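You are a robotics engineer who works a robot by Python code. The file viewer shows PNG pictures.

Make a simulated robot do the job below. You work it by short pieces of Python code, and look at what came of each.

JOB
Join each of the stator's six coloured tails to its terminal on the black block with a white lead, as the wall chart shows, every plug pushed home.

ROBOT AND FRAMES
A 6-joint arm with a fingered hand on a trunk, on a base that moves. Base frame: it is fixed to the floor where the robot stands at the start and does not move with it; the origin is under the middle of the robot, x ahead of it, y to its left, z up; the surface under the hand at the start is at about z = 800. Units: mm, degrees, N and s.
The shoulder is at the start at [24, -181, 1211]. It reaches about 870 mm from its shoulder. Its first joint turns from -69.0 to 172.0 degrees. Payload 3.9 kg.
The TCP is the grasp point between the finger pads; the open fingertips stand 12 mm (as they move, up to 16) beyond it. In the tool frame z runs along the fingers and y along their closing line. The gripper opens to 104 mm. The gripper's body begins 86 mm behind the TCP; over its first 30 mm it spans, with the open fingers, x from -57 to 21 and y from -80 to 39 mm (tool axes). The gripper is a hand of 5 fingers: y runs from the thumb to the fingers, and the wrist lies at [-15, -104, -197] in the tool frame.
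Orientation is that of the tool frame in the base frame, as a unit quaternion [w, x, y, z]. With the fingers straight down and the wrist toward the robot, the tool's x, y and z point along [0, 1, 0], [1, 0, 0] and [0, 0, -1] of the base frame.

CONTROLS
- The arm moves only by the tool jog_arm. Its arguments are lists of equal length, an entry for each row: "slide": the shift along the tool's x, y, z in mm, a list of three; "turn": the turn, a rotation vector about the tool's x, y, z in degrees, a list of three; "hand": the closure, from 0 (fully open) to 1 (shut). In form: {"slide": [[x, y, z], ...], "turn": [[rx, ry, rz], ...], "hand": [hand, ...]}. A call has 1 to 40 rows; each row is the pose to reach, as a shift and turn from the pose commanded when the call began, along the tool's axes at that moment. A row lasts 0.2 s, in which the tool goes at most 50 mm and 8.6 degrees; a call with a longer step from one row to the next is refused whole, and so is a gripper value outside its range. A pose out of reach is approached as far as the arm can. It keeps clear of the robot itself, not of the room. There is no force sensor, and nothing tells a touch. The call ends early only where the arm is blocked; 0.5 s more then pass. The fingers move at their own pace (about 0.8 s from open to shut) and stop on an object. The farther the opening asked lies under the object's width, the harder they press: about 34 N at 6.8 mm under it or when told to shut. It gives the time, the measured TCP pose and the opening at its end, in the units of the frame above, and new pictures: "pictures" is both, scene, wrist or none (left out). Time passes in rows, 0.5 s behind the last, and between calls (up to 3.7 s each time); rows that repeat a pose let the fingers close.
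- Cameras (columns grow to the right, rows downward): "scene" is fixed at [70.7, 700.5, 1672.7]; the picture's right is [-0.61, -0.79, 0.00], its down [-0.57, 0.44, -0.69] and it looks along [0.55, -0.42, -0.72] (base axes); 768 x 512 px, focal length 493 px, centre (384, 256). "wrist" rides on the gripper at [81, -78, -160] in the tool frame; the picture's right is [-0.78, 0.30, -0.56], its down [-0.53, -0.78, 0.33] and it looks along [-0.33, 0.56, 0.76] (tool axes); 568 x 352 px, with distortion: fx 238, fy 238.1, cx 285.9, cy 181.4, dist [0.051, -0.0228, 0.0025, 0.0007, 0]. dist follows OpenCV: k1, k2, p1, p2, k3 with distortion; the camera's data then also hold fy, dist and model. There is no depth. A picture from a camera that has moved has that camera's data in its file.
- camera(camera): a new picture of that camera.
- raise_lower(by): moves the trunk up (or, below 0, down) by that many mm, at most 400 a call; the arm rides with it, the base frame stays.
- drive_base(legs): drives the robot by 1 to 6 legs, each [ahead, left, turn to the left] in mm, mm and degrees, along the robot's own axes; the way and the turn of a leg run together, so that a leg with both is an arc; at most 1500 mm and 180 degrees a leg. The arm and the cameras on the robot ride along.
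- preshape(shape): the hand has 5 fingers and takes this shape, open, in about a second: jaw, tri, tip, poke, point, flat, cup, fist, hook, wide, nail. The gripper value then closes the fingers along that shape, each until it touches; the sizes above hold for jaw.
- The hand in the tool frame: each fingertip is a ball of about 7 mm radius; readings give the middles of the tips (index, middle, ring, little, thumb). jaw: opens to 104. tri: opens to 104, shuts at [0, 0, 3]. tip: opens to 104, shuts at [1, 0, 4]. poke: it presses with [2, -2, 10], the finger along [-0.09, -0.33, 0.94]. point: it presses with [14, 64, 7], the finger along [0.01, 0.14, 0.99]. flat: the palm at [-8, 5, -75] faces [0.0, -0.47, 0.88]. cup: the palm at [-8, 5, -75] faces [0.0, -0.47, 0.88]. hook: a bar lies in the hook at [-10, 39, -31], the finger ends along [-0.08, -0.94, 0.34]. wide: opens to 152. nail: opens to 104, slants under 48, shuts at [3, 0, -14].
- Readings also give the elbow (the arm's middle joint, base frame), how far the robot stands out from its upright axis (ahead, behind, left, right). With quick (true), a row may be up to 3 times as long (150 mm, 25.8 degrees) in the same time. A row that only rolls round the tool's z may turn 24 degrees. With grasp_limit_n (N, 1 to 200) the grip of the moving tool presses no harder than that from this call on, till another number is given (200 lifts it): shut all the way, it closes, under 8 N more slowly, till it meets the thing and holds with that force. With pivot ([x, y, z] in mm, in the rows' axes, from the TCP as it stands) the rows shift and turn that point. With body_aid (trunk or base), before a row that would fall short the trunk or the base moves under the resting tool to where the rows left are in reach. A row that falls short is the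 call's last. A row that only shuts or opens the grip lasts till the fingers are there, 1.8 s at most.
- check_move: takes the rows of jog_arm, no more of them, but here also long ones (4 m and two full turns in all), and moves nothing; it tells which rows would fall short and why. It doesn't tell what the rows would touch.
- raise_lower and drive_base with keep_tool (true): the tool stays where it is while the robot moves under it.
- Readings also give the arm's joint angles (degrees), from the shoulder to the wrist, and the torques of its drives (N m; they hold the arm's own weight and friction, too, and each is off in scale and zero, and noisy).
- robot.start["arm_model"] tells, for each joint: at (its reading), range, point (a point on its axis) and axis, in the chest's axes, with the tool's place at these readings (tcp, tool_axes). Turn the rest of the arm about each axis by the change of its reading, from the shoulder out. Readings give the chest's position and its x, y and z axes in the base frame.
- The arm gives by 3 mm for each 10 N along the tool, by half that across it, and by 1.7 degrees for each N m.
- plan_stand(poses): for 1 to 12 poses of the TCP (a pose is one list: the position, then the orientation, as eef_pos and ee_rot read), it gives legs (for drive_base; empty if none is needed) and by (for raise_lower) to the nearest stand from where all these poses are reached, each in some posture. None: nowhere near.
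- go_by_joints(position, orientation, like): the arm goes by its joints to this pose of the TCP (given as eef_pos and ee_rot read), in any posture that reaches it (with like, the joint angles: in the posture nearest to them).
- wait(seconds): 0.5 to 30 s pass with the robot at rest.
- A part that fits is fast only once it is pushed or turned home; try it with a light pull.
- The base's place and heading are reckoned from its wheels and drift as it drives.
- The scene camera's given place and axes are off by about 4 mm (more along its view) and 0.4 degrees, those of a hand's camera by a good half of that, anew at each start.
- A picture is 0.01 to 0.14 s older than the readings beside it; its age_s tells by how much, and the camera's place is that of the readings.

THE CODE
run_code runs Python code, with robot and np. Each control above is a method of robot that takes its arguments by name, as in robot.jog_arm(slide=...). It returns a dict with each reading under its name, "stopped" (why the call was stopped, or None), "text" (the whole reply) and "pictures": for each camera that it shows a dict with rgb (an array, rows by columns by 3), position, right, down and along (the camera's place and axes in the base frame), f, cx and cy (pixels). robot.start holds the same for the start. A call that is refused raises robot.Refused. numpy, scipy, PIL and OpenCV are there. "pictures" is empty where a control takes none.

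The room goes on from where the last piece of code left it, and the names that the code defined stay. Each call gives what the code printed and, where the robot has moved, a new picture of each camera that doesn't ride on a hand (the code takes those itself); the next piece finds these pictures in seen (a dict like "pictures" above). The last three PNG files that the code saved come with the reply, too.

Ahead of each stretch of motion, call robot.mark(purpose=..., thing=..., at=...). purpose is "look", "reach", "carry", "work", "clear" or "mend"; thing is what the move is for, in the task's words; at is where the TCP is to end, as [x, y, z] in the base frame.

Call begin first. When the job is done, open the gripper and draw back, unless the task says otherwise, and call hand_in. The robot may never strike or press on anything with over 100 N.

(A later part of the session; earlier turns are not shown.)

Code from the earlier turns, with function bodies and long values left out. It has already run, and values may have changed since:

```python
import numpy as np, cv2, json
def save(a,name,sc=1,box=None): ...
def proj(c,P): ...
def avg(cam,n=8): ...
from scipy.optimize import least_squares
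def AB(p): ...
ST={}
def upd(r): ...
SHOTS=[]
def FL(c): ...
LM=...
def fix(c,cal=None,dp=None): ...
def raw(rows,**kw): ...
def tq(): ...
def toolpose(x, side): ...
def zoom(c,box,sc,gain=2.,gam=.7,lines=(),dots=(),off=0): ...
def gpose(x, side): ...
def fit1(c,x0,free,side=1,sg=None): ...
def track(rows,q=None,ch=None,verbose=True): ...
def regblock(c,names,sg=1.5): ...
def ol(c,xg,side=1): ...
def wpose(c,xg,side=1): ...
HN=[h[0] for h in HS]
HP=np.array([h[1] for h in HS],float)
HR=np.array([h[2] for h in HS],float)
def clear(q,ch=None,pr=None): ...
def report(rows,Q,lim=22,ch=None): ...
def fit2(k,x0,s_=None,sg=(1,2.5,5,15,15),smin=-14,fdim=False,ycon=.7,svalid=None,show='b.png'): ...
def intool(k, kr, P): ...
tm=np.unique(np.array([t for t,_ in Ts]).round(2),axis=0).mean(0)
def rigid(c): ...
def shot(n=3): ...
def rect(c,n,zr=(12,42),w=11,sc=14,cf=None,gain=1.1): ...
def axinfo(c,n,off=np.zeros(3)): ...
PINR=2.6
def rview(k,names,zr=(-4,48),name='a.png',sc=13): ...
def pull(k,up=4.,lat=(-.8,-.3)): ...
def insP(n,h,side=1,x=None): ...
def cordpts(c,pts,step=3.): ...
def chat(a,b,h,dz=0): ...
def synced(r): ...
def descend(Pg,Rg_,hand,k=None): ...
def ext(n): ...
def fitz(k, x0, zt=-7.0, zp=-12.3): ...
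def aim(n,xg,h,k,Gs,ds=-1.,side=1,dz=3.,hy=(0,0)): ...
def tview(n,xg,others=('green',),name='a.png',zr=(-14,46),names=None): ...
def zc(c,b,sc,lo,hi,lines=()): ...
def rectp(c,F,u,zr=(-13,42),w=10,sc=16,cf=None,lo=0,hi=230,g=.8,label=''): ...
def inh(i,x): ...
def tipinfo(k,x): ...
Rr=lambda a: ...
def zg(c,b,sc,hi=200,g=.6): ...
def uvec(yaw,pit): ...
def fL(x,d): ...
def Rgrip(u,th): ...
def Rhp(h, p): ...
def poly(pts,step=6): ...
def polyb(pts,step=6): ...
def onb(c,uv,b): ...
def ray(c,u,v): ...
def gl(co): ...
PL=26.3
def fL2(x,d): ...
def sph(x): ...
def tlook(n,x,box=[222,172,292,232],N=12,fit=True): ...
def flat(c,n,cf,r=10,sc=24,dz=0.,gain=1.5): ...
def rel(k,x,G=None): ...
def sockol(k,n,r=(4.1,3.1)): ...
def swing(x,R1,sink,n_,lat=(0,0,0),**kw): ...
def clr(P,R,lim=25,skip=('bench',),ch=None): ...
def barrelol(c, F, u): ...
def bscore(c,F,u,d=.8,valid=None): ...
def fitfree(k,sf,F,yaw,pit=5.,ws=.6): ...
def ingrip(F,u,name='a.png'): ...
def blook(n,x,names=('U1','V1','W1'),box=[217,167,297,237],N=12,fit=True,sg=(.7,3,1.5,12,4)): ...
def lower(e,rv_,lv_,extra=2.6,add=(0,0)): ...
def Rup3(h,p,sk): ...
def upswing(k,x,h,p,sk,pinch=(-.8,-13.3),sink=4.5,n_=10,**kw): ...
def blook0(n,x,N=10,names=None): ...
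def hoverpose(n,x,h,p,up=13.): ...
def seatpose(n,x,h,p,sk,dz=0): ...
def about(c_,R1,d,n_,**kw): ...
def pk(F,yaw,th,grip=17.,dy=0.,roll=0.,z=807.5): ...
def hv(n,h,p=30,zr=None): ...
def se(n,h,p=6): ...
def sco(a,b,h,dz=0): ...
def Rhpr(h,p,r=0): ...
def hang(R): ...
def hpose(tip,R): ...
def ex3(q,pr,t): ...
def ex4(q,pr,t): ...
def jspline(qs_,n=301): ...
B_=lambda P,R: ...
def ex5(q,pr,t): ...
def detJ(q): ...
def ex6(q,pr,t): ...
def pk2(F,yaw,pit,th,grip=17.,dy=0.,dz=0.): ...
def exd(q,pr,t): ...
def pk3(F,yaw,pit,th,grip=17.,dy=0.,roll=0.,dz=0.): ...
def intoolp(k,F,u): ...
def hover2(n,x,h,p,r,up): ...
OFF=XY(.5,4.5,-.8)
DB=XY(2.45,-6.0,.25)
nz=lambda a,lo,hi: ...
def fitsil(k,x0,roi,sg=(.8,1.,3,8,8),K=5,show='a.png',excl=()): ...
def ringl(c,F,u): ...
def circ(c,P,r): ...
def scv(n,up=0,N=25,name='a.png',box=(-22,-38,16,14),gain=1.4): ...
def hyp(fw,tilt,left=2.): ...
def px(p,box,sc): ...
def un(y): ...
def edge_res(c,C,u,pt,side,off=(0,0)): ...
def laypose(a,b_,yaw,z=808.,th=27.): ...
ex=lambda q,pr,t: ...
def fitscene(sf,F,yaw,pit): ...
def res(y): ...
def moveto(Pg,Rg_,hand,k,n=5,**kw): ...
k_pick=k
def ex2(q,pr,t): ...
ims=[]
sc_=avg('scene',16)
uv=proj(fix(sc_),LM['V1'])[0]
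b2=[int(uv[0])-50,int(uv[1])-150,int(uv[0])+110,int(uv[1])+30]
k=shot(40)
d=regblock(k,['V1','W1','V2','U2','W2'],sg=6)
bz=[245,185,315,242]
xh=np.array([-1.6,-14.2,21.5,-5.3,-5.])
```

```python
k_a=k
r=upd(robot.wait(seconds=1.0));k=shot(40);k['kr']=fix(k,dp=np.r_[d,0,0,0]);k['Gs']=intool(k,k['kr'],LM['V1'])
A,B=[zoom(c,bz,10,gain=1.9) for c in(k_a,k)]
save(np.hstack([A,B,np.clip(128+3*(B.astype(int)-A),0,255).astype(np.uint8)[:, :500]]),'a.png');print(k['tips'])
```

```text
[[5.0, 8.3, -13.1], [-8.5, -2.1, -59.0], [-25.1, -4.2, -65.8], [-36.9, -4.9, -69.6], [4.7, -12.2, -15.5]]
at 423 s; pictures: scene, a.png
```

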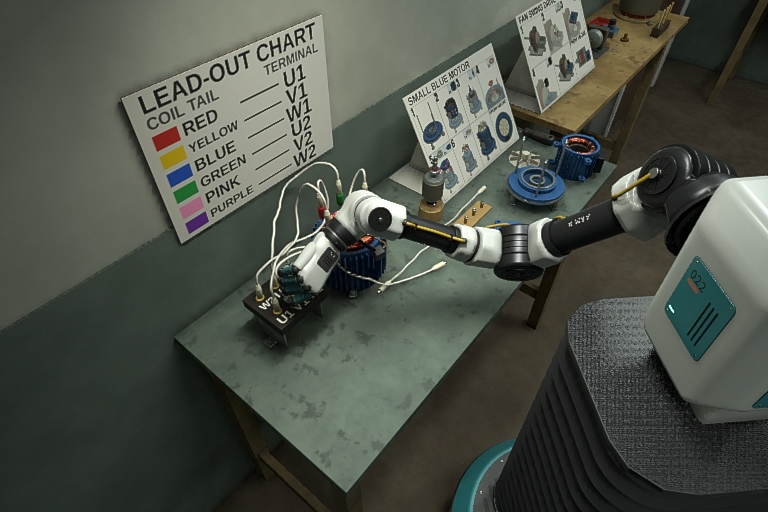

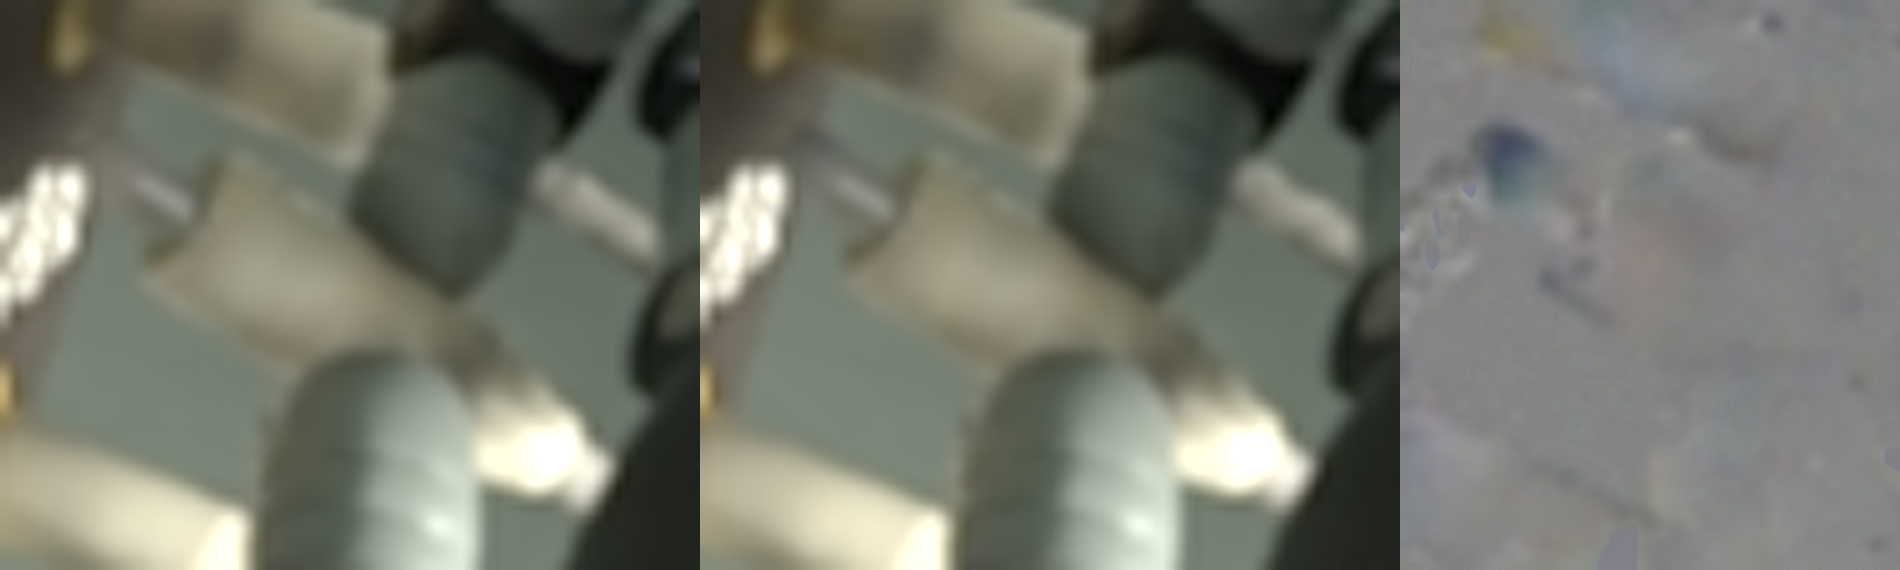

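```python
for h in(30,32,34):
  for p in(12,15,18):
    for r in(0,-5,-10):
        R=Rhpr(h,p,r);P=LM['V1']+[0,0,PINR]-R@sph(xh)-d;cam=P+R@tm+d;v_=LM['V1']-cam;u=R@toolpose(gpose(xh,1),1)[1]
        print(h,p,r,'slope',round(-v_[2]/np.hypot(*v_[:2]),2),'tilt',round(np.degrees(np.arccos(-u[2]))),clr(P,R,lim=8))
print([(n,HP[i].round(0).tolist(),HR[i]) for i,n in enumerate(HN) if n[0]=='i' or n in('ttip','tIP')])
```

```text
30 12 0 slope -0.1 tilt 18 (27, {'plug U1': (-1, 'iDIP'), 'cord L1': (4, 'iDIP')})
30 12 -5 slope -0.06 tilt 20 (31, {'plug U1': (0, 'itip'), 'cord L1': (6, 'itip')})
30 12 -10 slope -0.02 tilt 23 (34, {'plug U1': (-1, 'itip'), 'cord L1': (7, 'itip')})
30 15 0 slope -0.05 tilt 21 (30, {'plug U1': (-2, 'iDIP'), 'cord L1': (4, 'iDIP')})
30 15 -5 slope -0.01 tilt 23 (34, {'plug U1': (-1, 'itip'), 'cord L1': (6, 'itip')})
30 15 -10 slope 0.03 tilt 25 (37, {'plug U1': (-2, 'itip'), 'cord L1': (6, 'itip')})
30 18 0 slope -0.0 tilt 24 (33, {'plug U1': (-3, 'iDIP'), 'cord L1': (3, 'iDIP')})
30 18 -5 slope 0.04 tilt 25 (37, {'plug U1': (-2, 'itip'), 'cord L1': (6, 'itip')})
30 18 -10 slope 0.08 tilt 28 (40, {'plug U1': (-3, 'itip'), 'cord L1': (6, 'itip')})
32 12 0 slope -0.1 tilt 18 (28, {'plug U1': (0, 'iDIP'), 'cord L1': (5, 'iDIP')})
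32 12 -5 slope -0.06 tilt 20 (32, {'plug U1': (0, 'itip'), 'cord L1': (7, 'itip')})
32 12 -10 slope -0.02 tilt 23 (35, {'plug U1': (-1, 'itip'), 'cord L1': (7, 'itip')})
32 15 0 slope -0.05 tilt 21 (31, {'plug U1': (-1, 'iDIP'), 'cord L1': (5, 'iDIP')})
32 15 -5 slope -0.01 tilt 23 (35, {'plug U1': (-1, 'itip'), 'cord L1': (6, 'itip')})
32 15 -10 slope 0.03 tilt 25 (38, {'plug U1': (-2, 'itip'), 'cord L1': (7, 'itip')})
32 18 0 slope -0.0 tilt 24 (34, {'blue': (7, 'wrist'), 'plug U1': (-2, 'iDIP'), 'cord L1': (4, 'iDIP')})
32 18 -5 slope 0.04 tilt 25 (38, {'plug U1': (-2, 'itip'), 'cord L1': (6, 'itip')})
32 18 -10 slope 0.08 tilt 28 (41, {'plug U1': (-3, 'itip'), 'cord L1': (6, 'itip')})
34 12 0 slope -0.1 tilt 18 (30, {'blue': (6, 'wrist'), 'plug U1': (2, 'iDIP'), 'cord L1': (6, 'iDIP')})
34 12 -5 slope -0.06 tilt 20 (33, {'blue': (8, 'wrist'), 'plug U1': (1, 'itip'), 'cord L1': (7, 'itip')})
34 12 -10 slope -0.02 tilt 23 (36, {'plug U1': (0, 'itip'), 'cord L1': (7, 'itip')})
34 15 0 slope -0.05 tilt 21 (32, {'blue': (3, 'wrist'), 'plug U1': (0, 'iDIP'), 'cord L1': (6, 'iDIP')})
34 15 -5 slope -0.01 tilt 23 (36, {'blue': (6, 'wrist'), 'plug U1': (0, 'itip'), 'cord L1': (6, 'itip')})
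34 15 -10 slope 0.03 tilt 25 (39, {'plug U1': (-1, 'itip'), 'cord L1': (7, 'itip')})
34 18 0 slope -0.0 tilt 24 (35, {'blue': (1, 'wrist'), 'plug U1': (-1, 'iDIP'), 'cord L1': (5, 'iDIP')})
34 18 -5 slope 0.04 tilt 25 (39, {'blue': (5, 'wrist'), 'plug U1': (-1, 'itip'), 'cord L1': (6, 'itip')})
34 18 -10 slope 0.08 tilt 28 (42, {'plug U1': (-2, 'itip'), 'cord L1': (7, 'itip')})
[('tIP', [3.0, -38.0, -17.0], np.float64(10.0)), ('ttip', [3.0, -16.0, -15.0], np.float64(7.0)), ('itip', [3.0, 13.0, -13.0], np.float64(7.0)), ('iDIP', [3.0, 31.0, -15.0], np.float64(8.0)), ('imid', [4.0, 39.0, -26.0], np.float64(8.0)), ('iPIP', [5.0, 46.0, -38.0], np.float64(9.0)), ('iprox', [6.0, 38.0, -58.0], np.float64(10.0)), ('iMCP', [9.0, 28.0, -80.0], np.float64(13.0))]
at 423 s; pictures: none, as the robot has not moved
```

```python
for h in(32,35,38):
  for p in(16,20,24,28):
    for r in(-4,-12):
        R=Rhpr(h,p,r);P=LM['V1']+[0,0,PINR]-R@sph(xh);cam=P+R@tm;v_=LM['V1']-cam;u=R@toolpose(gpose(xh,1),1)[1]
        print(h,p,r,'slope',round(-v_[2]/np.hypot(*v_[:2]),2),'tilt',round(np.degrees(np.arccos(-u[2]))),clr(P,R,lim=8))
print(clear(ST['q'],None,(k['p']+d,k['R']))['plug U1'])
```

```text
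32 16 -4 slope -0.0 tilt 23 (35, {'blue': (8, 'wrist'), 'plug U1': (-1, 'iDIP'), 'cord L1': (6, 'iDIP')})
32 16 -12 slope 0.06 tilt 27 (40, {'plug U1': (2, 'iDIP')})
32 20 -4 slope 0.06 tilt 27 (39, {'blue': (7, 'wrist'), 'plug U1': (-3, 'iDIP'), 'cord L1': (5, 'iDIP')})
32 20 -12 slope 0.12 tilt 30 (43, {'plug U1': (0, 'iDIP')})
32 24 -4 slope 0.12 tilt 31 (43, {'plug U1': (-4, 'iDIP'), 'cord L1': (2, 'cDIP')})
32 24 -12 slope 0.18 tilt 34 (43, {'plug U1': (-1, 'iDIP'), 'cord L1': (5, 'cDIP')})
32 28 -4 slope 0.18 tilt 34 (44, {'plug U1': (-6, 'iDIP'), 'cord L1': (-2, 'cDIP')})
32 28 -12 slope 0.25 tilt 37 (43, {'plug U1': (-2, 'iDIP'), 'cord L1': (0, 'cDIP')})
35 16 -4 slope -0.0 tilt 23 (36, {'blue': (0, 'wrist'), 'plug U1': (1, 'iDIP'), 'cord L1': (8, 'iDIP')})
35 16 -12 slope 0.06 tilt 27 (42, {'stator': (5, 'cam'), 'blue': (8, 'wrist'), 'plug U1': (4, 'iDIP')})
35 20 -4 slope 0.06 tilt 27 (40, {'blue': (0, 'wrist'), 'plug U1': (-1, 'iDIP'), 'cord L1': (7, 'iDIP')})
35 20 -12 slope 0.12 tilt 30 (45, {'stator': (4, 'cam'), 'plug U1': (2, 'iDIP')})
35 24 -4 slope 0.12 tilt 31 (44, {'blue': (3, 'wrist'), 'plug U1': (-2, 'iDIP'), 'cord L1': (3, 'cDIP')})
35 24 -12 slope 0.18 tilt 34 (44, {'stator': (3, 'cam'), 'plug U1': (1, 'iDIP'), 'cord L1': (6, 'cDIP')})
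35 28 -4 slope 0.18 tilt 34 (46, {'blue': (7, 'wrist'), 'plug U1': (-3, 'iDIP'), 'cord L1': (-2, 'cDIP')})
35 28 -12 slope 0.25 tilt 37 (44, {'stator': (5, 'cam'), 'plug U1': (0, 'iDIP'), 'cord L1': (1, 'cDIP')})
38 16 -4 slope -0.0 tilt 23 (38, {'stator': (2, 'cam'), 'blue': (-9, 'wrist'), 'plug U1': (3, 'iDIP')})
38 16 -12 slope 0.06 tilt 27 (43, {'stator': (-5, 'cam'), 'blue': (0, 'wrist'), 'plug U1': (4, 'itip')})
38 20 -4 slope 0.06 tilt 27 (42, {'stator': (2, 'cam'), 'blue': (-7, 'wrist'), 'plug U1': (1, 'iDIP')})
38 20 -12 slope 0.12 tilt 30 (46, {'stator': (-5, 'cam'), 'blue': (4, 'wrist'), 'plug U1': (3, 'itip')})
38 24 -4 slope 0.12 tilt 31 (46, {'stator': (1, 'cam'), 'blue': (-3, 'wrist'), 'plug U1': (0, 'iDIP'), 'cord L1': (4, 'cDIP')})
38 24 -12 slope 0.18 tilt 34 (46, {'stator': (-6, 'cam'), 'plug U1': (2, 'itip'), 'cord L1': (7, 'cDIP')})
38 28 -4 slope 0.18 tilt 34 (47, {'stator': (1, 'cam'), 'blue': (4, 'wrist'), 'plug U1': (-1, 'iDIP'), 'cord L1': (-1, 'cDIP')})
38 28 -12 slope 0.25 tilt 37 (45, {'stator': (-3, 'cam'), 'plug U1': (1, 'itip'), 'cord L1': (2, 'cDIP')})
(6.401501408218593, 'iDIP')
at 423 s; pictures: none, as the robot has not moved
```

```python
xh=np.array([-1.6,-14.2,21.2,-3.,-3.8])
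rv_,lv_,e=rel(k,xh)
robot.mark(purpose='work',thing='white lead plug into terminal V1',at=(ST['cp']-e[0]*rv_-[0,0,e[2]]).tolist())
dd=-e[0]*rv_-e[1]*lv_+[0,0,-(e[2]-4.)]
rows=about(sph(xh),Rhpr(34,20,-11),dd,[(.3,.1),(.65,.35),(.9,.65),(1,.9),(1,1)])
Q,ok=track(rows);report(rows,Q,lim=9);assert ok
raw(rows)
def bl(n,x,names,N=24,box=[235,180,315,242],rn=None):
    k=shot(N);d=regblock(k,names,sg=6);k['d']=d;k['kr']=fix(k,dp=np.r_[d,0,0,0]);k['Gs']=intool(k,k['kr'],LM[n]);axinfo(k,n,k['Gs']-LM[n]);rel(k,x)
    save(np.hstack([zoom(k,box,11,gain=1.8),zoom(k,box,11,gain=1.8,lines=ol(k,x,1)+sockol(k,n))]),'a.png')
    save(np.hstack([rect(k,m,zr=(-6,46),w=14,sc=14,cf=k['kr'],gain=1.5) for m in(rn or [n,'V2'])]),'b.png');return k
k=bl('V1',xh,['V1','W1','V2','U2'])
```

```text
tip-lip ray,left,z [-10.1   1.5  15.2] slope 0.29 | if on the lip: ray 64.1 left 2.1
rows 5 err 0 maxstep 3.6 margin 44.0 body 29.3 4 min|q6| 54.0 minq4 92.0 end [  24.    20.9   91.8   54.5  -53.8 -119.2]
  near: {'plug U1': (-4, 'itip', 4), 'cord L1': (4, 'itip', 3)}
t 424.3 stopped None pos [682.6, 498.4, 929.5] AB [777.8 330.7 929.5] gap 4.2 tips [5.0, 8.3, -13.1] [4.7, -12.2, -15.5] 
  q [23.6, 21.3, 0.0, 93.0, 54.5, -54.1, -118.4] tq [12.46, 6.43, 0.45, 6.91, -0.1, 1.01, 0.08] chest [76.5, 89.7, 1239.6]
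  miss [-0.3 -1.9  2.1] [ 0.1 -0.   0.1]
camera shift (a,b,z) [2.44, -6.41, -0.16] corr 0.856 ['V1', 'W1', 'V2', 'U2']
# 180 axis at x=3 [  3.   -8.9 -27.4] tips [5.0, 8.3, -13.1] [4.7, -12.2, -15.5] pinch h 36.9 rigid-cmd [-1.2 -1.5  1.8]
tip-lip ray,left,z [ 1.1 -0.6  3.5] slope 0.14 | if on the lip: ray 34.7 left -0.7
at 424 s; pictures: scene, a.png, b.png
```

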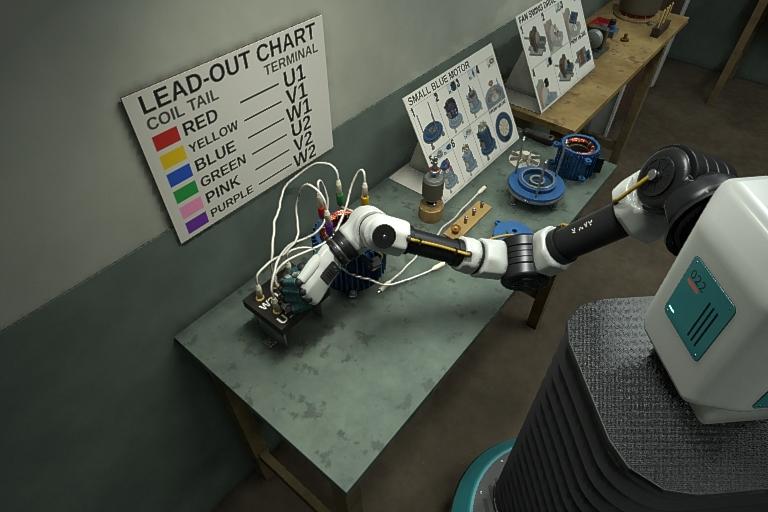

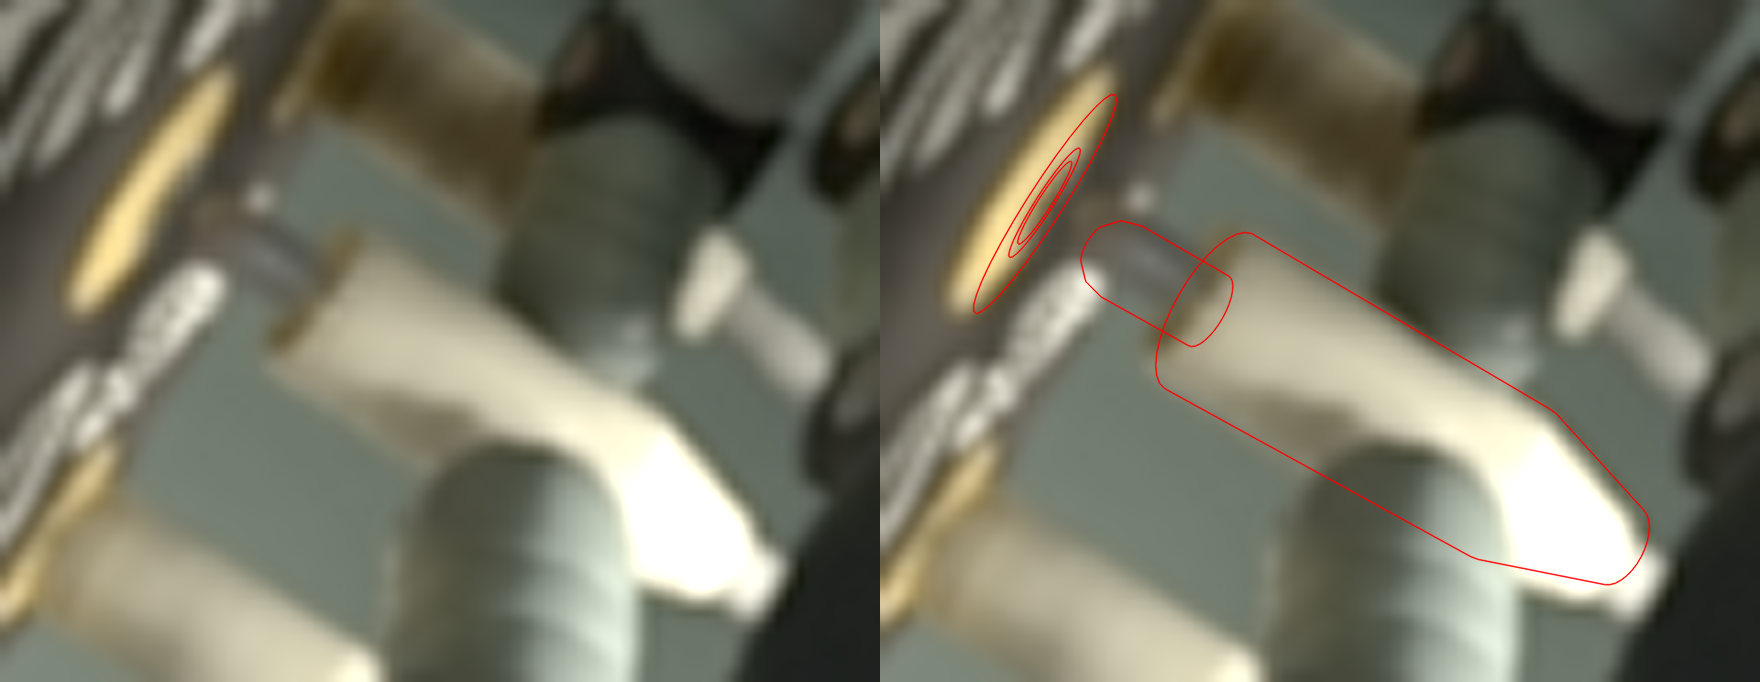

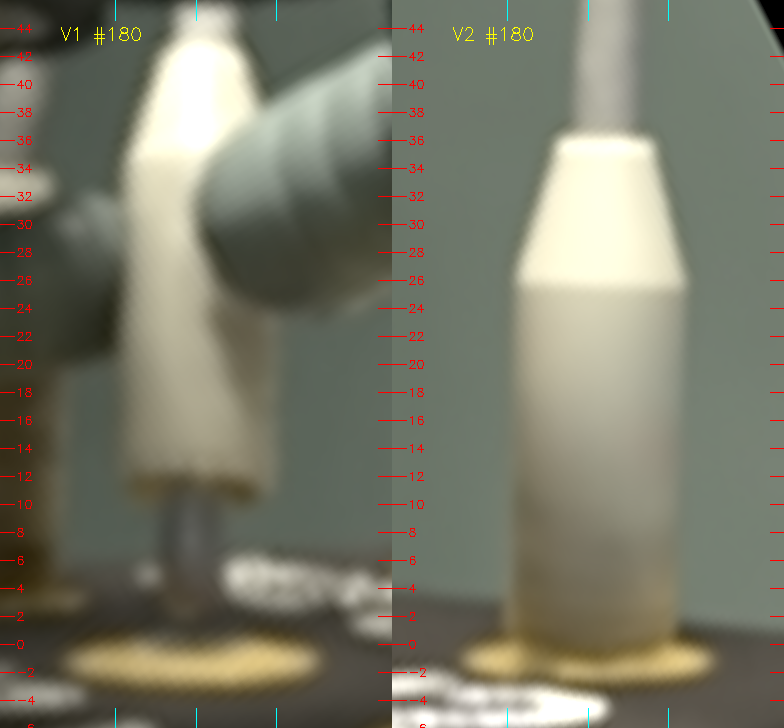

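```python
k1=k;k=shot(40);k['kr']=fix(k,dp=np.r_[k1['d'],0,0,0]);k['Gs']=intool(k,k['kr'],LM['V1']);k['d']=k1['d']
def unroll(k,x,sr=(-16,44),w=11,sc=16):
    F,u=wpose(k,x);kf=fix(k);r_=F-kf['position'];r_/=np.linalg.norm(r_);l=np.cross(u,r_);l/=np.linalg.norm(l);a=np.cross(r_,l)
    if a@u>0:a=-a
    S,T=np.meshgrid(np.arange(sr[0],sr[1],1/sc),np.arange(-w,w,1/sc));uv=proj(kf,(F+S[...,None]*a+T[...,None]*l).reshape(-1,3)).astype(np.float32).reshape(S.shape+(2,))
    return cv2.remap(FL(k).astype(np.float32),uv[...,0],uv[...,1],cv2.INTER_CUBIC),S[0],T[:,0],np.degrees(np.arcsin(-r_@u))
U,S,T,al=unroll(k,xh);print('alpha at face',al)
G=U.mean(2);g=np.gradient(G,S,axis=1)
for t in np.arange(-6,6.1,1):
    i=np.abs(T-t).argmin();m=(S>-4)&(S<6);j=g[i][m].argmax();print(t,S[m][j].round(2),g[i][m][j].round(1),'levels',[int(G[i][np.abs(S-s).argmin()]) for s in(-6,-4,-3,-2,-1,0,1,2,3,4,6)])
save(np.vstack([np.clip(U*2.2,0,255),np.clip((U[...,0]-U[...,2])[...,None]*8+100,0,255).repeat(3,2)]).astype(np.uint8),'a.png')
for p_ in(-8,8):y=fit2(k,[-1.8,-14.5,22,p_,-3],show='b.png')
```

```text
alpha at face 23.26484462982328
-6.0 -0.5 4.0 levels [40, 41, 41, 41, 40, 43, 43, 42, 42, 41, 41]
-5.0 0.19 11.0 levels [41, 41, 41, 39, 36, 43, 51, 55, 55, 54, 54]
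-4.0 -0.12 22.5 levels [41, 41, 40, 38, 34, 48, 60, 65, 66, 67, 68]
-3.0 -0.19 28.5 levels [30, 32, 33, 33, 34, 50, 65, 71, 75, 76, 80]
-2.0 0.19 34.8 levels [32, 31, 31, 30, 30, 52, 72, 77, 82, 84, 90]
-1.0 -0.06 32.2 levels [41, 41, 38, 35, 33, 54, 73, 82, 87, 91, 95]
0.0 -0.31 33.6 levels [38, 36, 35, 35, 42, 67, 79, 87, 91, 93, 95]
1.0 -0.56 35.6 levels [36, 37, 34, 33, 39, 65, 77, 86, 89, 92, 92]
2.0 -0.81 35.4 levels [47, 44, 41, 32, 37, 67, 77, 82, 85, 87, 78]
3.0 -1.0 33.5 levels [52, 47, 41, 29, 43, 69, 72, 74, 75, 73, 57]
4.0 -1.19 19.1 levels [50, 47, 44, 41, 52, 63, 65, 66, 64, 59, 51]
5.0 -1.62 9.7 levels [41, 46, 46, 49, 57, 60, 61, 60, 59, 54, 54]
6.0 -0.06 3.6 levels [42, 46, 46, 46, 47, 49, 49, 49, 49, 48, 49]
fit [-2.46, -16.17, 28.95, -14.76, -7.82, 0.0, -0.0, 0.0, 5.75, 9.61, 2.6] sd [0.6, 1.2, 0.7, 1.9, 1.1] cost 93.7 tip [ 39.9  -7.7 -25.9]
fit [-2.29, -17.93, 30.68, -15.62, -10.93, 0.0, 0.0, 0.0, 5.75, 9.61, 2.6] sd [0.6, 1.2, 0.7, 1.7, 0.9] cost 135.9 tip [ 41.1  -9.9 -28.6]
at 424 s; pictures: a.png, b.png
```

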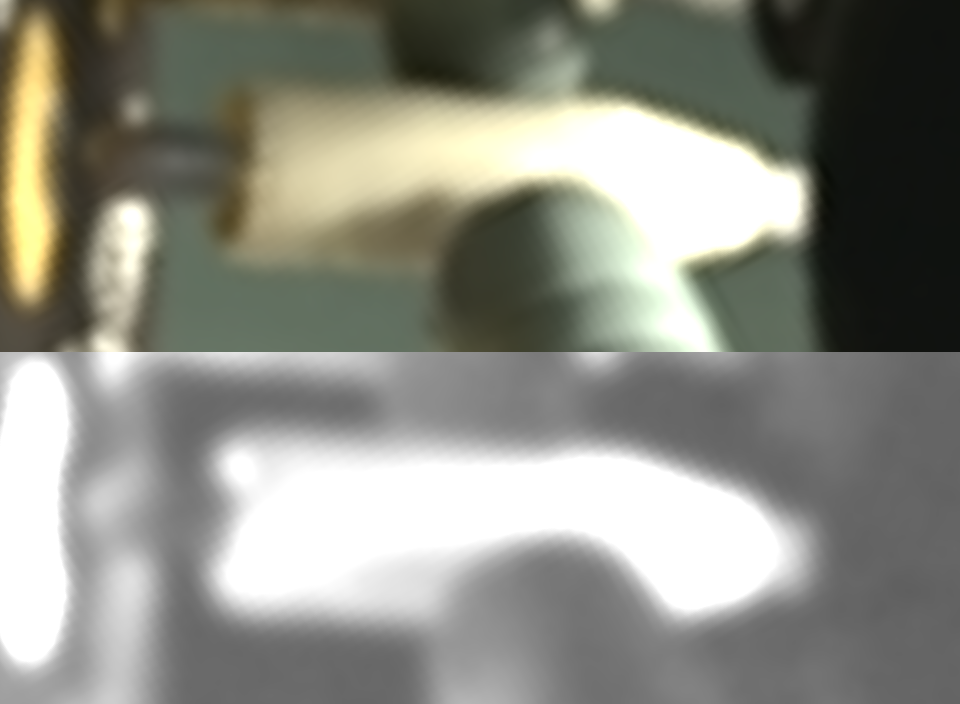

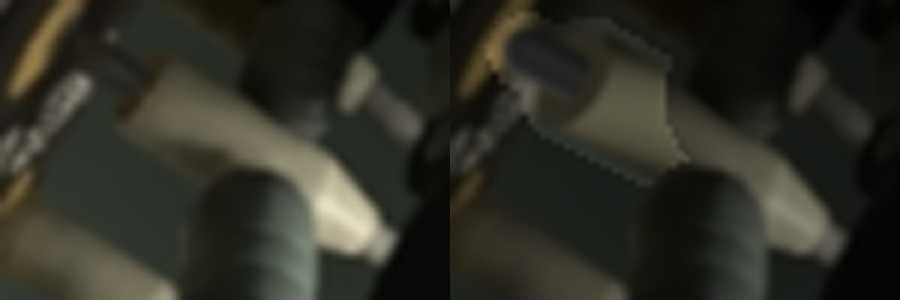

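```python
ims=[]
for c,x_ in((k_pick,[-1.3,-15.2,19.3,14.,0.]),(SHOTS[179],[-1.6,-14.2,21.2,4.,0.]),(k,[-1.6,-14.2,21.2,4.,0.]),(SHOTS[163],[-1.3,-14.2,20,8.,-3.]),(SHOTS[149],[-.6,-13.9,18,9.,-1.])):
    U,S,T,al=unroll(c,np.array(x_),w=8,sc=20);G=U.mean(2);g=np.gradient(G,S,axis=1);m=(S>-4)&(S<6)
    print(c['id'],'alpha',round(al,1),[float(S[m][g[np.abs(T-t).argmin()][m].argmax()].round(1)) for t in range(-5,6)])
    im=(255*np.clip(U/np.percentile(U,99.5),0,1)**.7).astype(np.uint8).copy()
    for s in range(-10,44,2):cv2.line(im,(int((s+16)*20),0),(int((s+16)*20),12 if s%10 else 25),(255,0,0))
    ims.append(im)
save(np.vstack(ims),'a.png')
```

```text
176 alpha 6.5 [-0.4, 0.0, 0.5, 0.6, 0.5, -2.6, 0.8, 0.5, 0.2, -1.0, -0.5]
179 alpha 15.0 [0.3, 0.8, 0.6, 0.8, 1.2, 1.0, 0.8, 0.2, -0.2, -0.0, -0.4]
181 alpha 15.0 [1.1, 0.8, 0.8, 0.8, 0.9, 0.6, 0.4, 0.2, 0.7, 0.0, -0.7]
163 alpha 13.0 [-3.1, -2.8, -1.9, 0.2, 0.7, 0.4, 0.8, 0.6, 0.4, -2.9, -3.2]
149 alpha 11.8 [-1.9, -2.2, -1.7, -2.0, -2.1, -2.3, -2.1, -2.3, -1.9, -1.4, -1.8]
at 424 s; pictures: a.png
```

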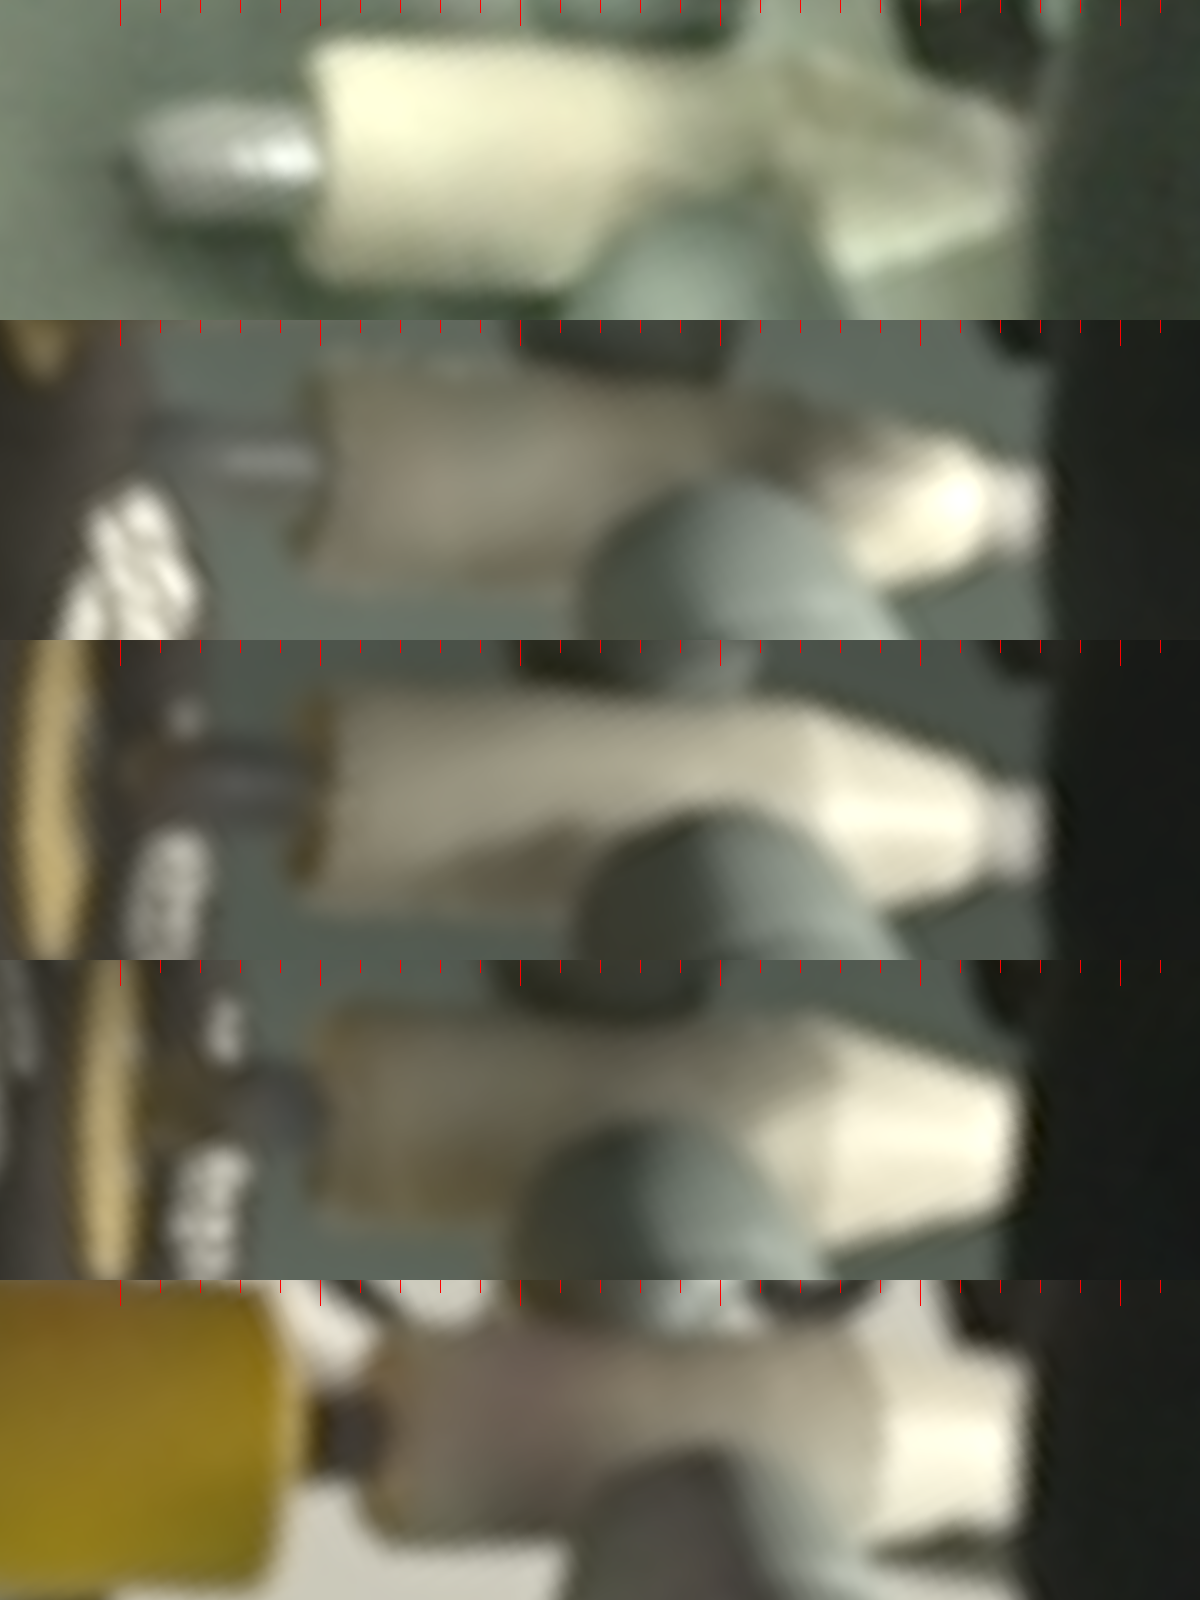

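```python
def fromrays(k,x_,sF,tF,slope,pitch,z):
    # picture places of the face's middle and of the axis, read off the unrolled picture; depth from pitch and z
    F,u=wpose(k,np.array(x_));kf=fix(k);r_=F-kf['position'];r_/=np.linalg.norm(r_);l=np.cross(u,r_);l/=np.linalg.norm(l);a=np.cross(r_,l);a=-a if a@u>0 else a
    p1,p2=proj(kf,np.array([F+sF*a+tF*l,F+(sF+25)*a+(tF+25*slope)*l]));dd=(p2-p1)/np.linalg.norm(p2-p1);nn=np.array([-dd[1],dd[0]])
    def res(y):
        F_,u_=wpose(k,np.array([y[0],z,y[1],pitch,y[2]]));q1,q2=proj(kf,np.array([F_,F_-26*u_]));return np.r_[q1-p1,(q2-p2)@nn]
    y=least_squares(res,[-1,20,0]).x;return np.array([y[0],z,y[1],pitch,y[2]])
for pit,z in((3,-12.8),(0,-13.5),(6,-12.)):
    x_=fromrays(k,[-1.6,-14.2,21.2,4.,0.],-.8,-.35,.045,pit,z);print(x_.round(1));rel(k,x_)
xh=fromrays(k,[-1.6,-14.2,21.2,4.,0.],-.8,-.35,.045,2.5,-13.)
box=[235,180,315,242];save(zoom(k,box,14,gain=1.5,lines=ol(k,xh,1)+sockol(k,'V1')),'a.png')
for h in(34,36):
  for p in(24,28,32):
    for r in(-6,-12):
        R=Rhpr(h,p,r);P=LM['V1']+[0,0,PINR]-R@sph(xh);cam=P+R@tm;v_=LM['V1']-cam;u=R@toolpose(gpose(xh,1),1)[1]
        print(h,p,r,'slope',round(-v_[2]/np.hypot(*v_[:2]),2),'tilt',round(np.degrees(np.arccos(-u[2]))),clr(P,R,lim=8))
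```

```text
[ -1.5 -12.8  21.6   3.    2.3]
tip-lip ray,left,z [5.8 0.2 1.1] slope 0.14 | if on the lip: ray 15.2 left 0.2
[ -1.9 -13.5  22.2   0.    0.7]
tip-lip ray,left,z [3.3 0.2 1.4] slope 0.14 | if on the lip: ray 15.4 left 0.2
[ -1.1 -12.   21.    6.    3.8]
tip-lip ray,left,z [8.4 0.2 0.8] slope 0.14 | if on the lip: ray 15.3 left 0.2
34 24 -6 slope 0.15 tilt 22 (45, {'plug U1': (2, 'iDIP'), 'cord L1': (6, 'cDIP')})
34 24 -12 slope 0.2 tilt 24 (45, {'stator': (6, 'cam'), 'plug U1': (3, 'iDIP')})
34 28 -6 slope 0.21 tilt 26 (46, {'plug U1': (0, 'iDIP'), 'cord L1': (1, 'cDIP')})
34 28 -12 slope 0.26 tilt 27 (45, {'plug U1': (2, 'iDIP'), 'cord L1': (3, 'cDIP')})
34 32 -6 slope 0.28 tilt 30 (45, {'plug U1': (-2, 'iDIP'), 'cord L1': (-4, 'cDIP')})
34 32 -12 slope 0.32 tilt 31 (44, {'plug U1': (1, 'iDIP'), 'cord L1': (-2, 'cDIP')})
36 24 -6 slope 0.15 tilt 22 (46, {'stator': (5, 'cam'), 'blue': (6, 'wrist'), 'plug U1': (3, 'iDIP'), 'cord L1': (7, 'cDIP')})
36 24 -12 slope 0.2 tilt 24 (46, {'stator': (0, 'cam'), 'plug U1': (5, 'iDIP')})
36 28 -6 slope 0.21 tilt 26 (47, {'stator': (5, 'cam'), 'plug U1': (1, 'iDIP'), 'cord L1': (2, 'cDIP')})
36 28 -12 slope 0.26 tilt 27 (45, {'stator': (3, 'cam'), 'plug U1': (3, 'iDIP'), 'cord L1': (4, 'cDIP')})
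36 32 -6 slope 0.28 tilt 30 (46, {'plug U1': (-1, 'iDIP'), 'cord L1': (-3, 'cDIP')})
36 32 -12 slope 0.32 tilt 31 (45, {'plug U1': (2, 'iDIP'), 'cord L1': (-1, 'cDIP')})
at 424 s; pictures: a.png
```

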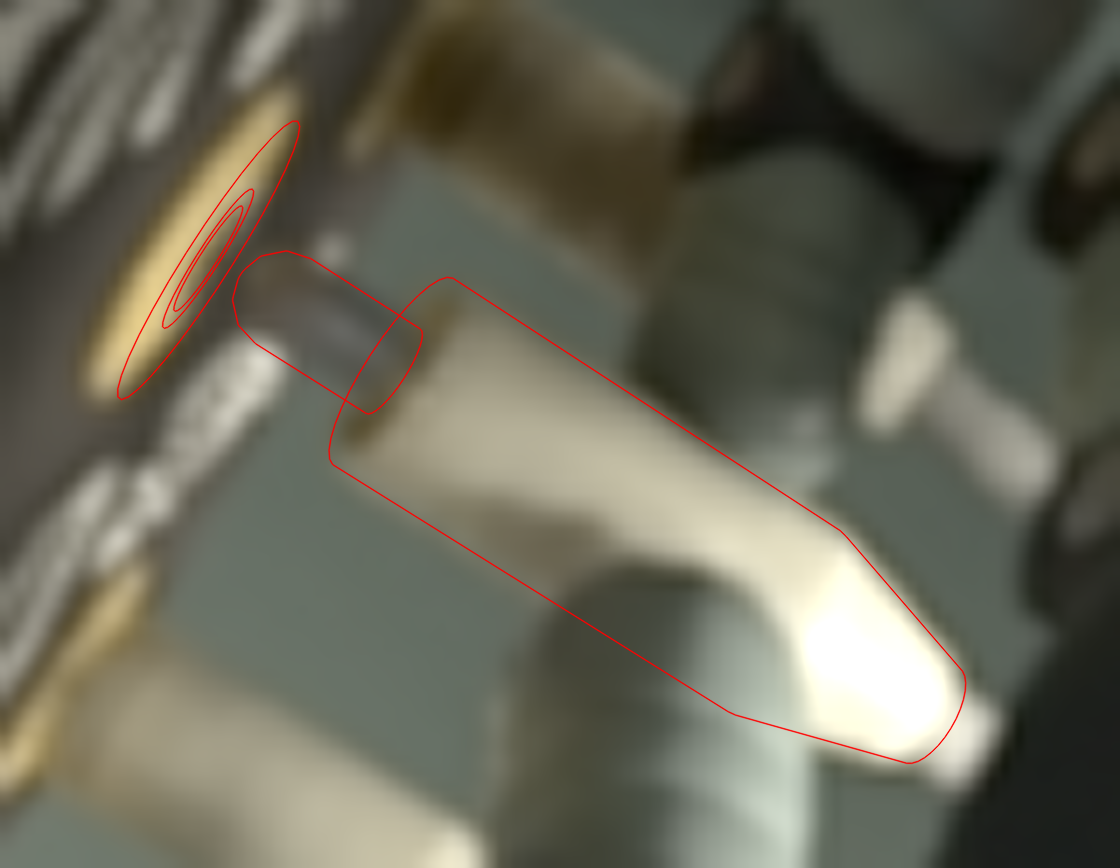

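```python
rv_,lv_,e=rel(k,xh)
dd=-e[0]*rv_-e[1]*lv_+[0,0,1.8]
rows=about(sph(xh),Rhpr(35,31,-12),dd,[(.15,.5),(.45,.9),(.8,1),(1,1)])
Q,ok=track(rows);report(rows,Q,lim=9);assert ok
raw(rows)
k=bl('V1',xh,['V1','W1','V2','U2'],N=40)
```

```text
tip-lip ray,left,z [5.3 0.2 1.1] slope 0.14 | if on the lip: ray 15.2 left 0.2
rows 4 err 0 maxstep 4.4 margin 44.0 body 29.7 0 min|q6| 56.0 minq4 88.0 end [  30.1   20.8   87.8   52.8  -66.3 -113.1]
  near: {'plug U1': (-3, 'itip', 3), 'cord L1': (0, 'cDIP', 3)}
t 425.6 stopped None pos [682.4, 497.7, 926.3] AB [777.4 330.1 926.3] gap 4.2 tips [5.0, 8.3, -13.1] [4.7, -12.2, -15.5] 
  q [29.5, 21.2, 0.0, 89.2, 53.1, -66.3, -112.4] tq [12.84, 6.19, 0.6, 6.52, -0.02, 0.96, 0.06] chest [76.6, 90.0, 1239.6]
  miss [-1.5 -1.1  1.8] [ 0.4  0.1 -0. ]
camera shift (a,b,z) [2.16, -6.49, -0.11] corr 0.856 ['V1', 'W1', 'V2', 'U2']
# 182 axis at x=3 [  3.   -6.7 -28.9] tips [5.0, 8.3, -13.1] [4.7, -12.2, -15.5] pinch h 38.9 rigid-cmd [-1.2 -1.5  1.5]
tip-lip ray,left,z [-0.2  0.2  2.5] slope 0.32 | if on the lip: ray 8.4 left 0.3
at 426 s; pictures: scene, a.png, b.png
```

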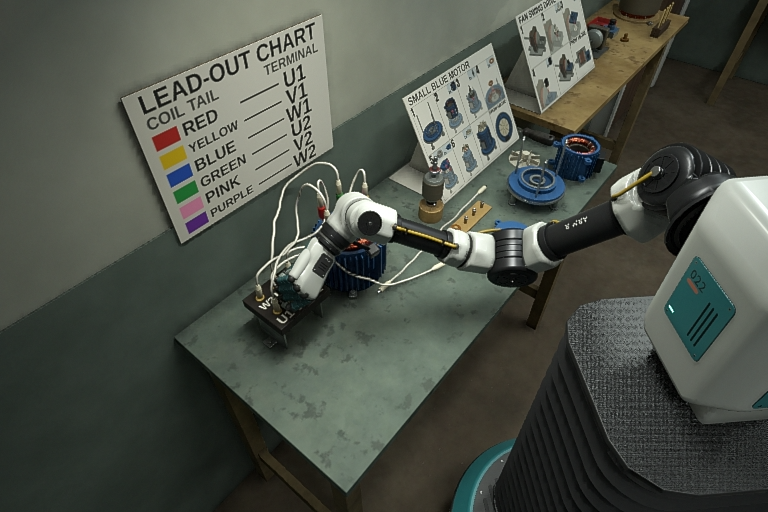

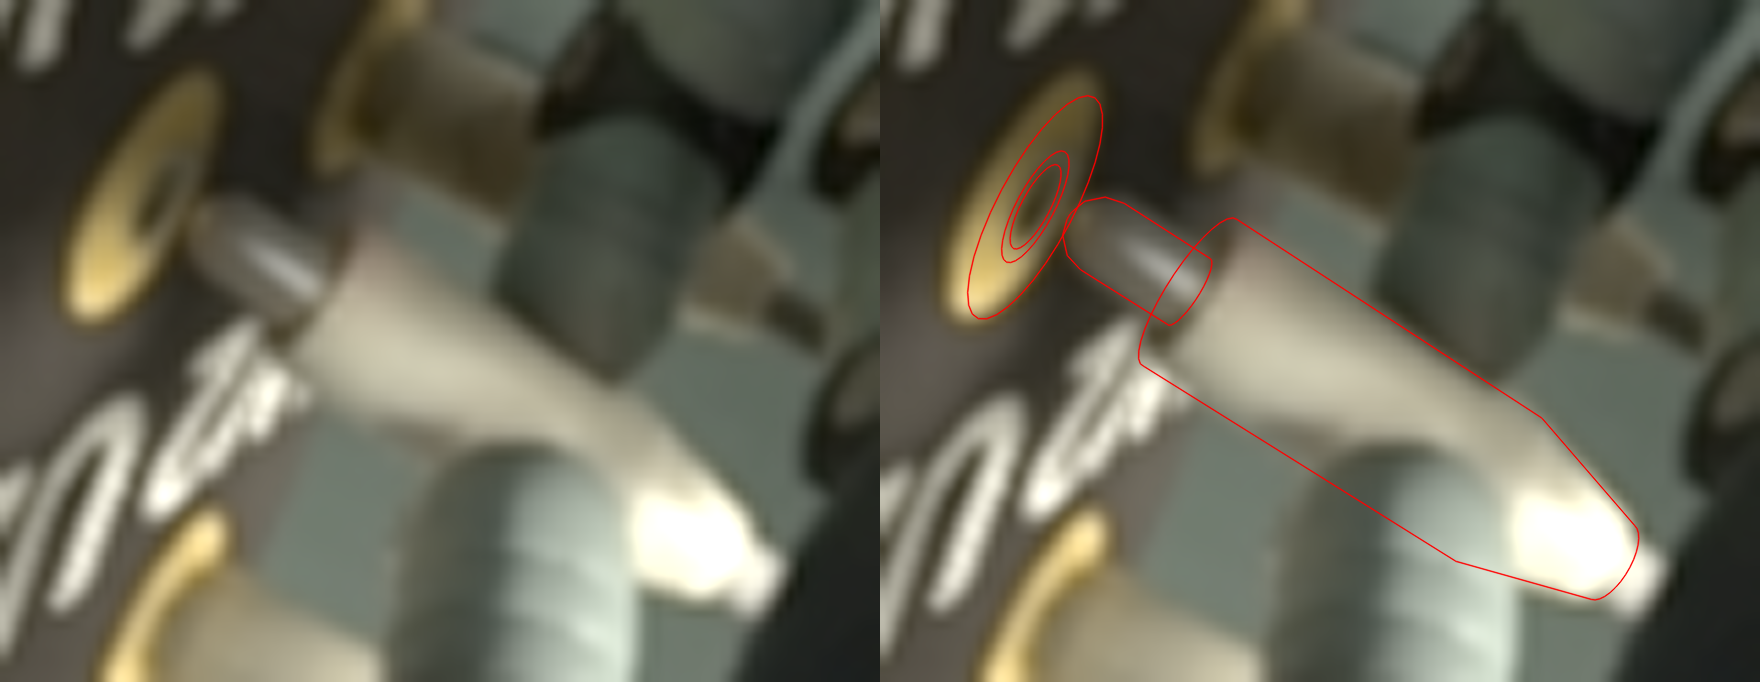

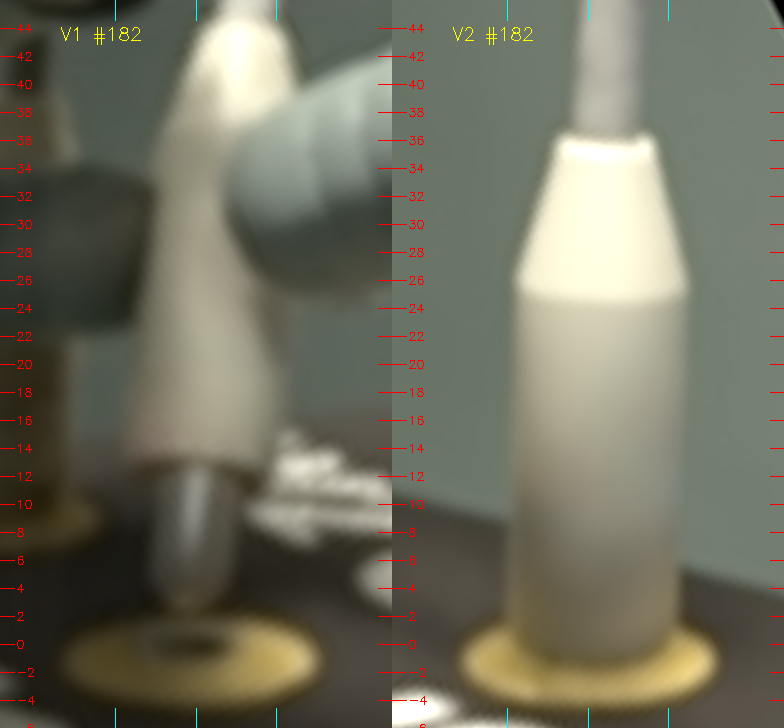

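```python
rv_,lv_,e=rel(k,xh);ST['t0']=tq();k_h=k
lower(np.array([0,.2,2.5]),rv_,lv_,extra=3.0)
k=bl('V1',xh,['V1','W1','V2','U2'],N=30)
```

```text
tip-lip ray,left,z [-0.2  0.2  2.5] slope 0.32 | if on the lip: ray 8.4 left 0.3
t 426.7 stopped None pos [681.9, 498.6, 921.1] AB [777.2 331.1 921.1] gap 4.2 tips [5.0, 8.3, -13.1] [2.5, -12.1, -15.9] 
  q [29.4, 21.0, 0.0, 88.4, 53.2, -65.7, -113.1] tq [10.66, 6.27, 0.31, 4.36, -0.32, 0.16, 0.11] chest [74.8, 89.4, 1239.3]
  miss [-2.2 -0.2  2.1] [0.5 0.  0. ]
[-0.   1.2  4. ]
camera shift (a,b,z) [2.08, -6.49, 1.5] corr 0.805 ['V1', 'W1', 'V2', 'U2']
# 183 axis at x=3 [  3.   -7.6 -29.9] tips [5.0, 8.3, -13.1] [2.5, -12.1, -15.9] pinch h 35.5 rigid-cmd [-1.2 -0.3  1.4]
tip-lip ray,left,z [ 1.   0.6 -1.6] slope 0.3 | if on the lip: ray -4.4 left 0.6
at 427 s; pictures: scene, a.png, b.png
```

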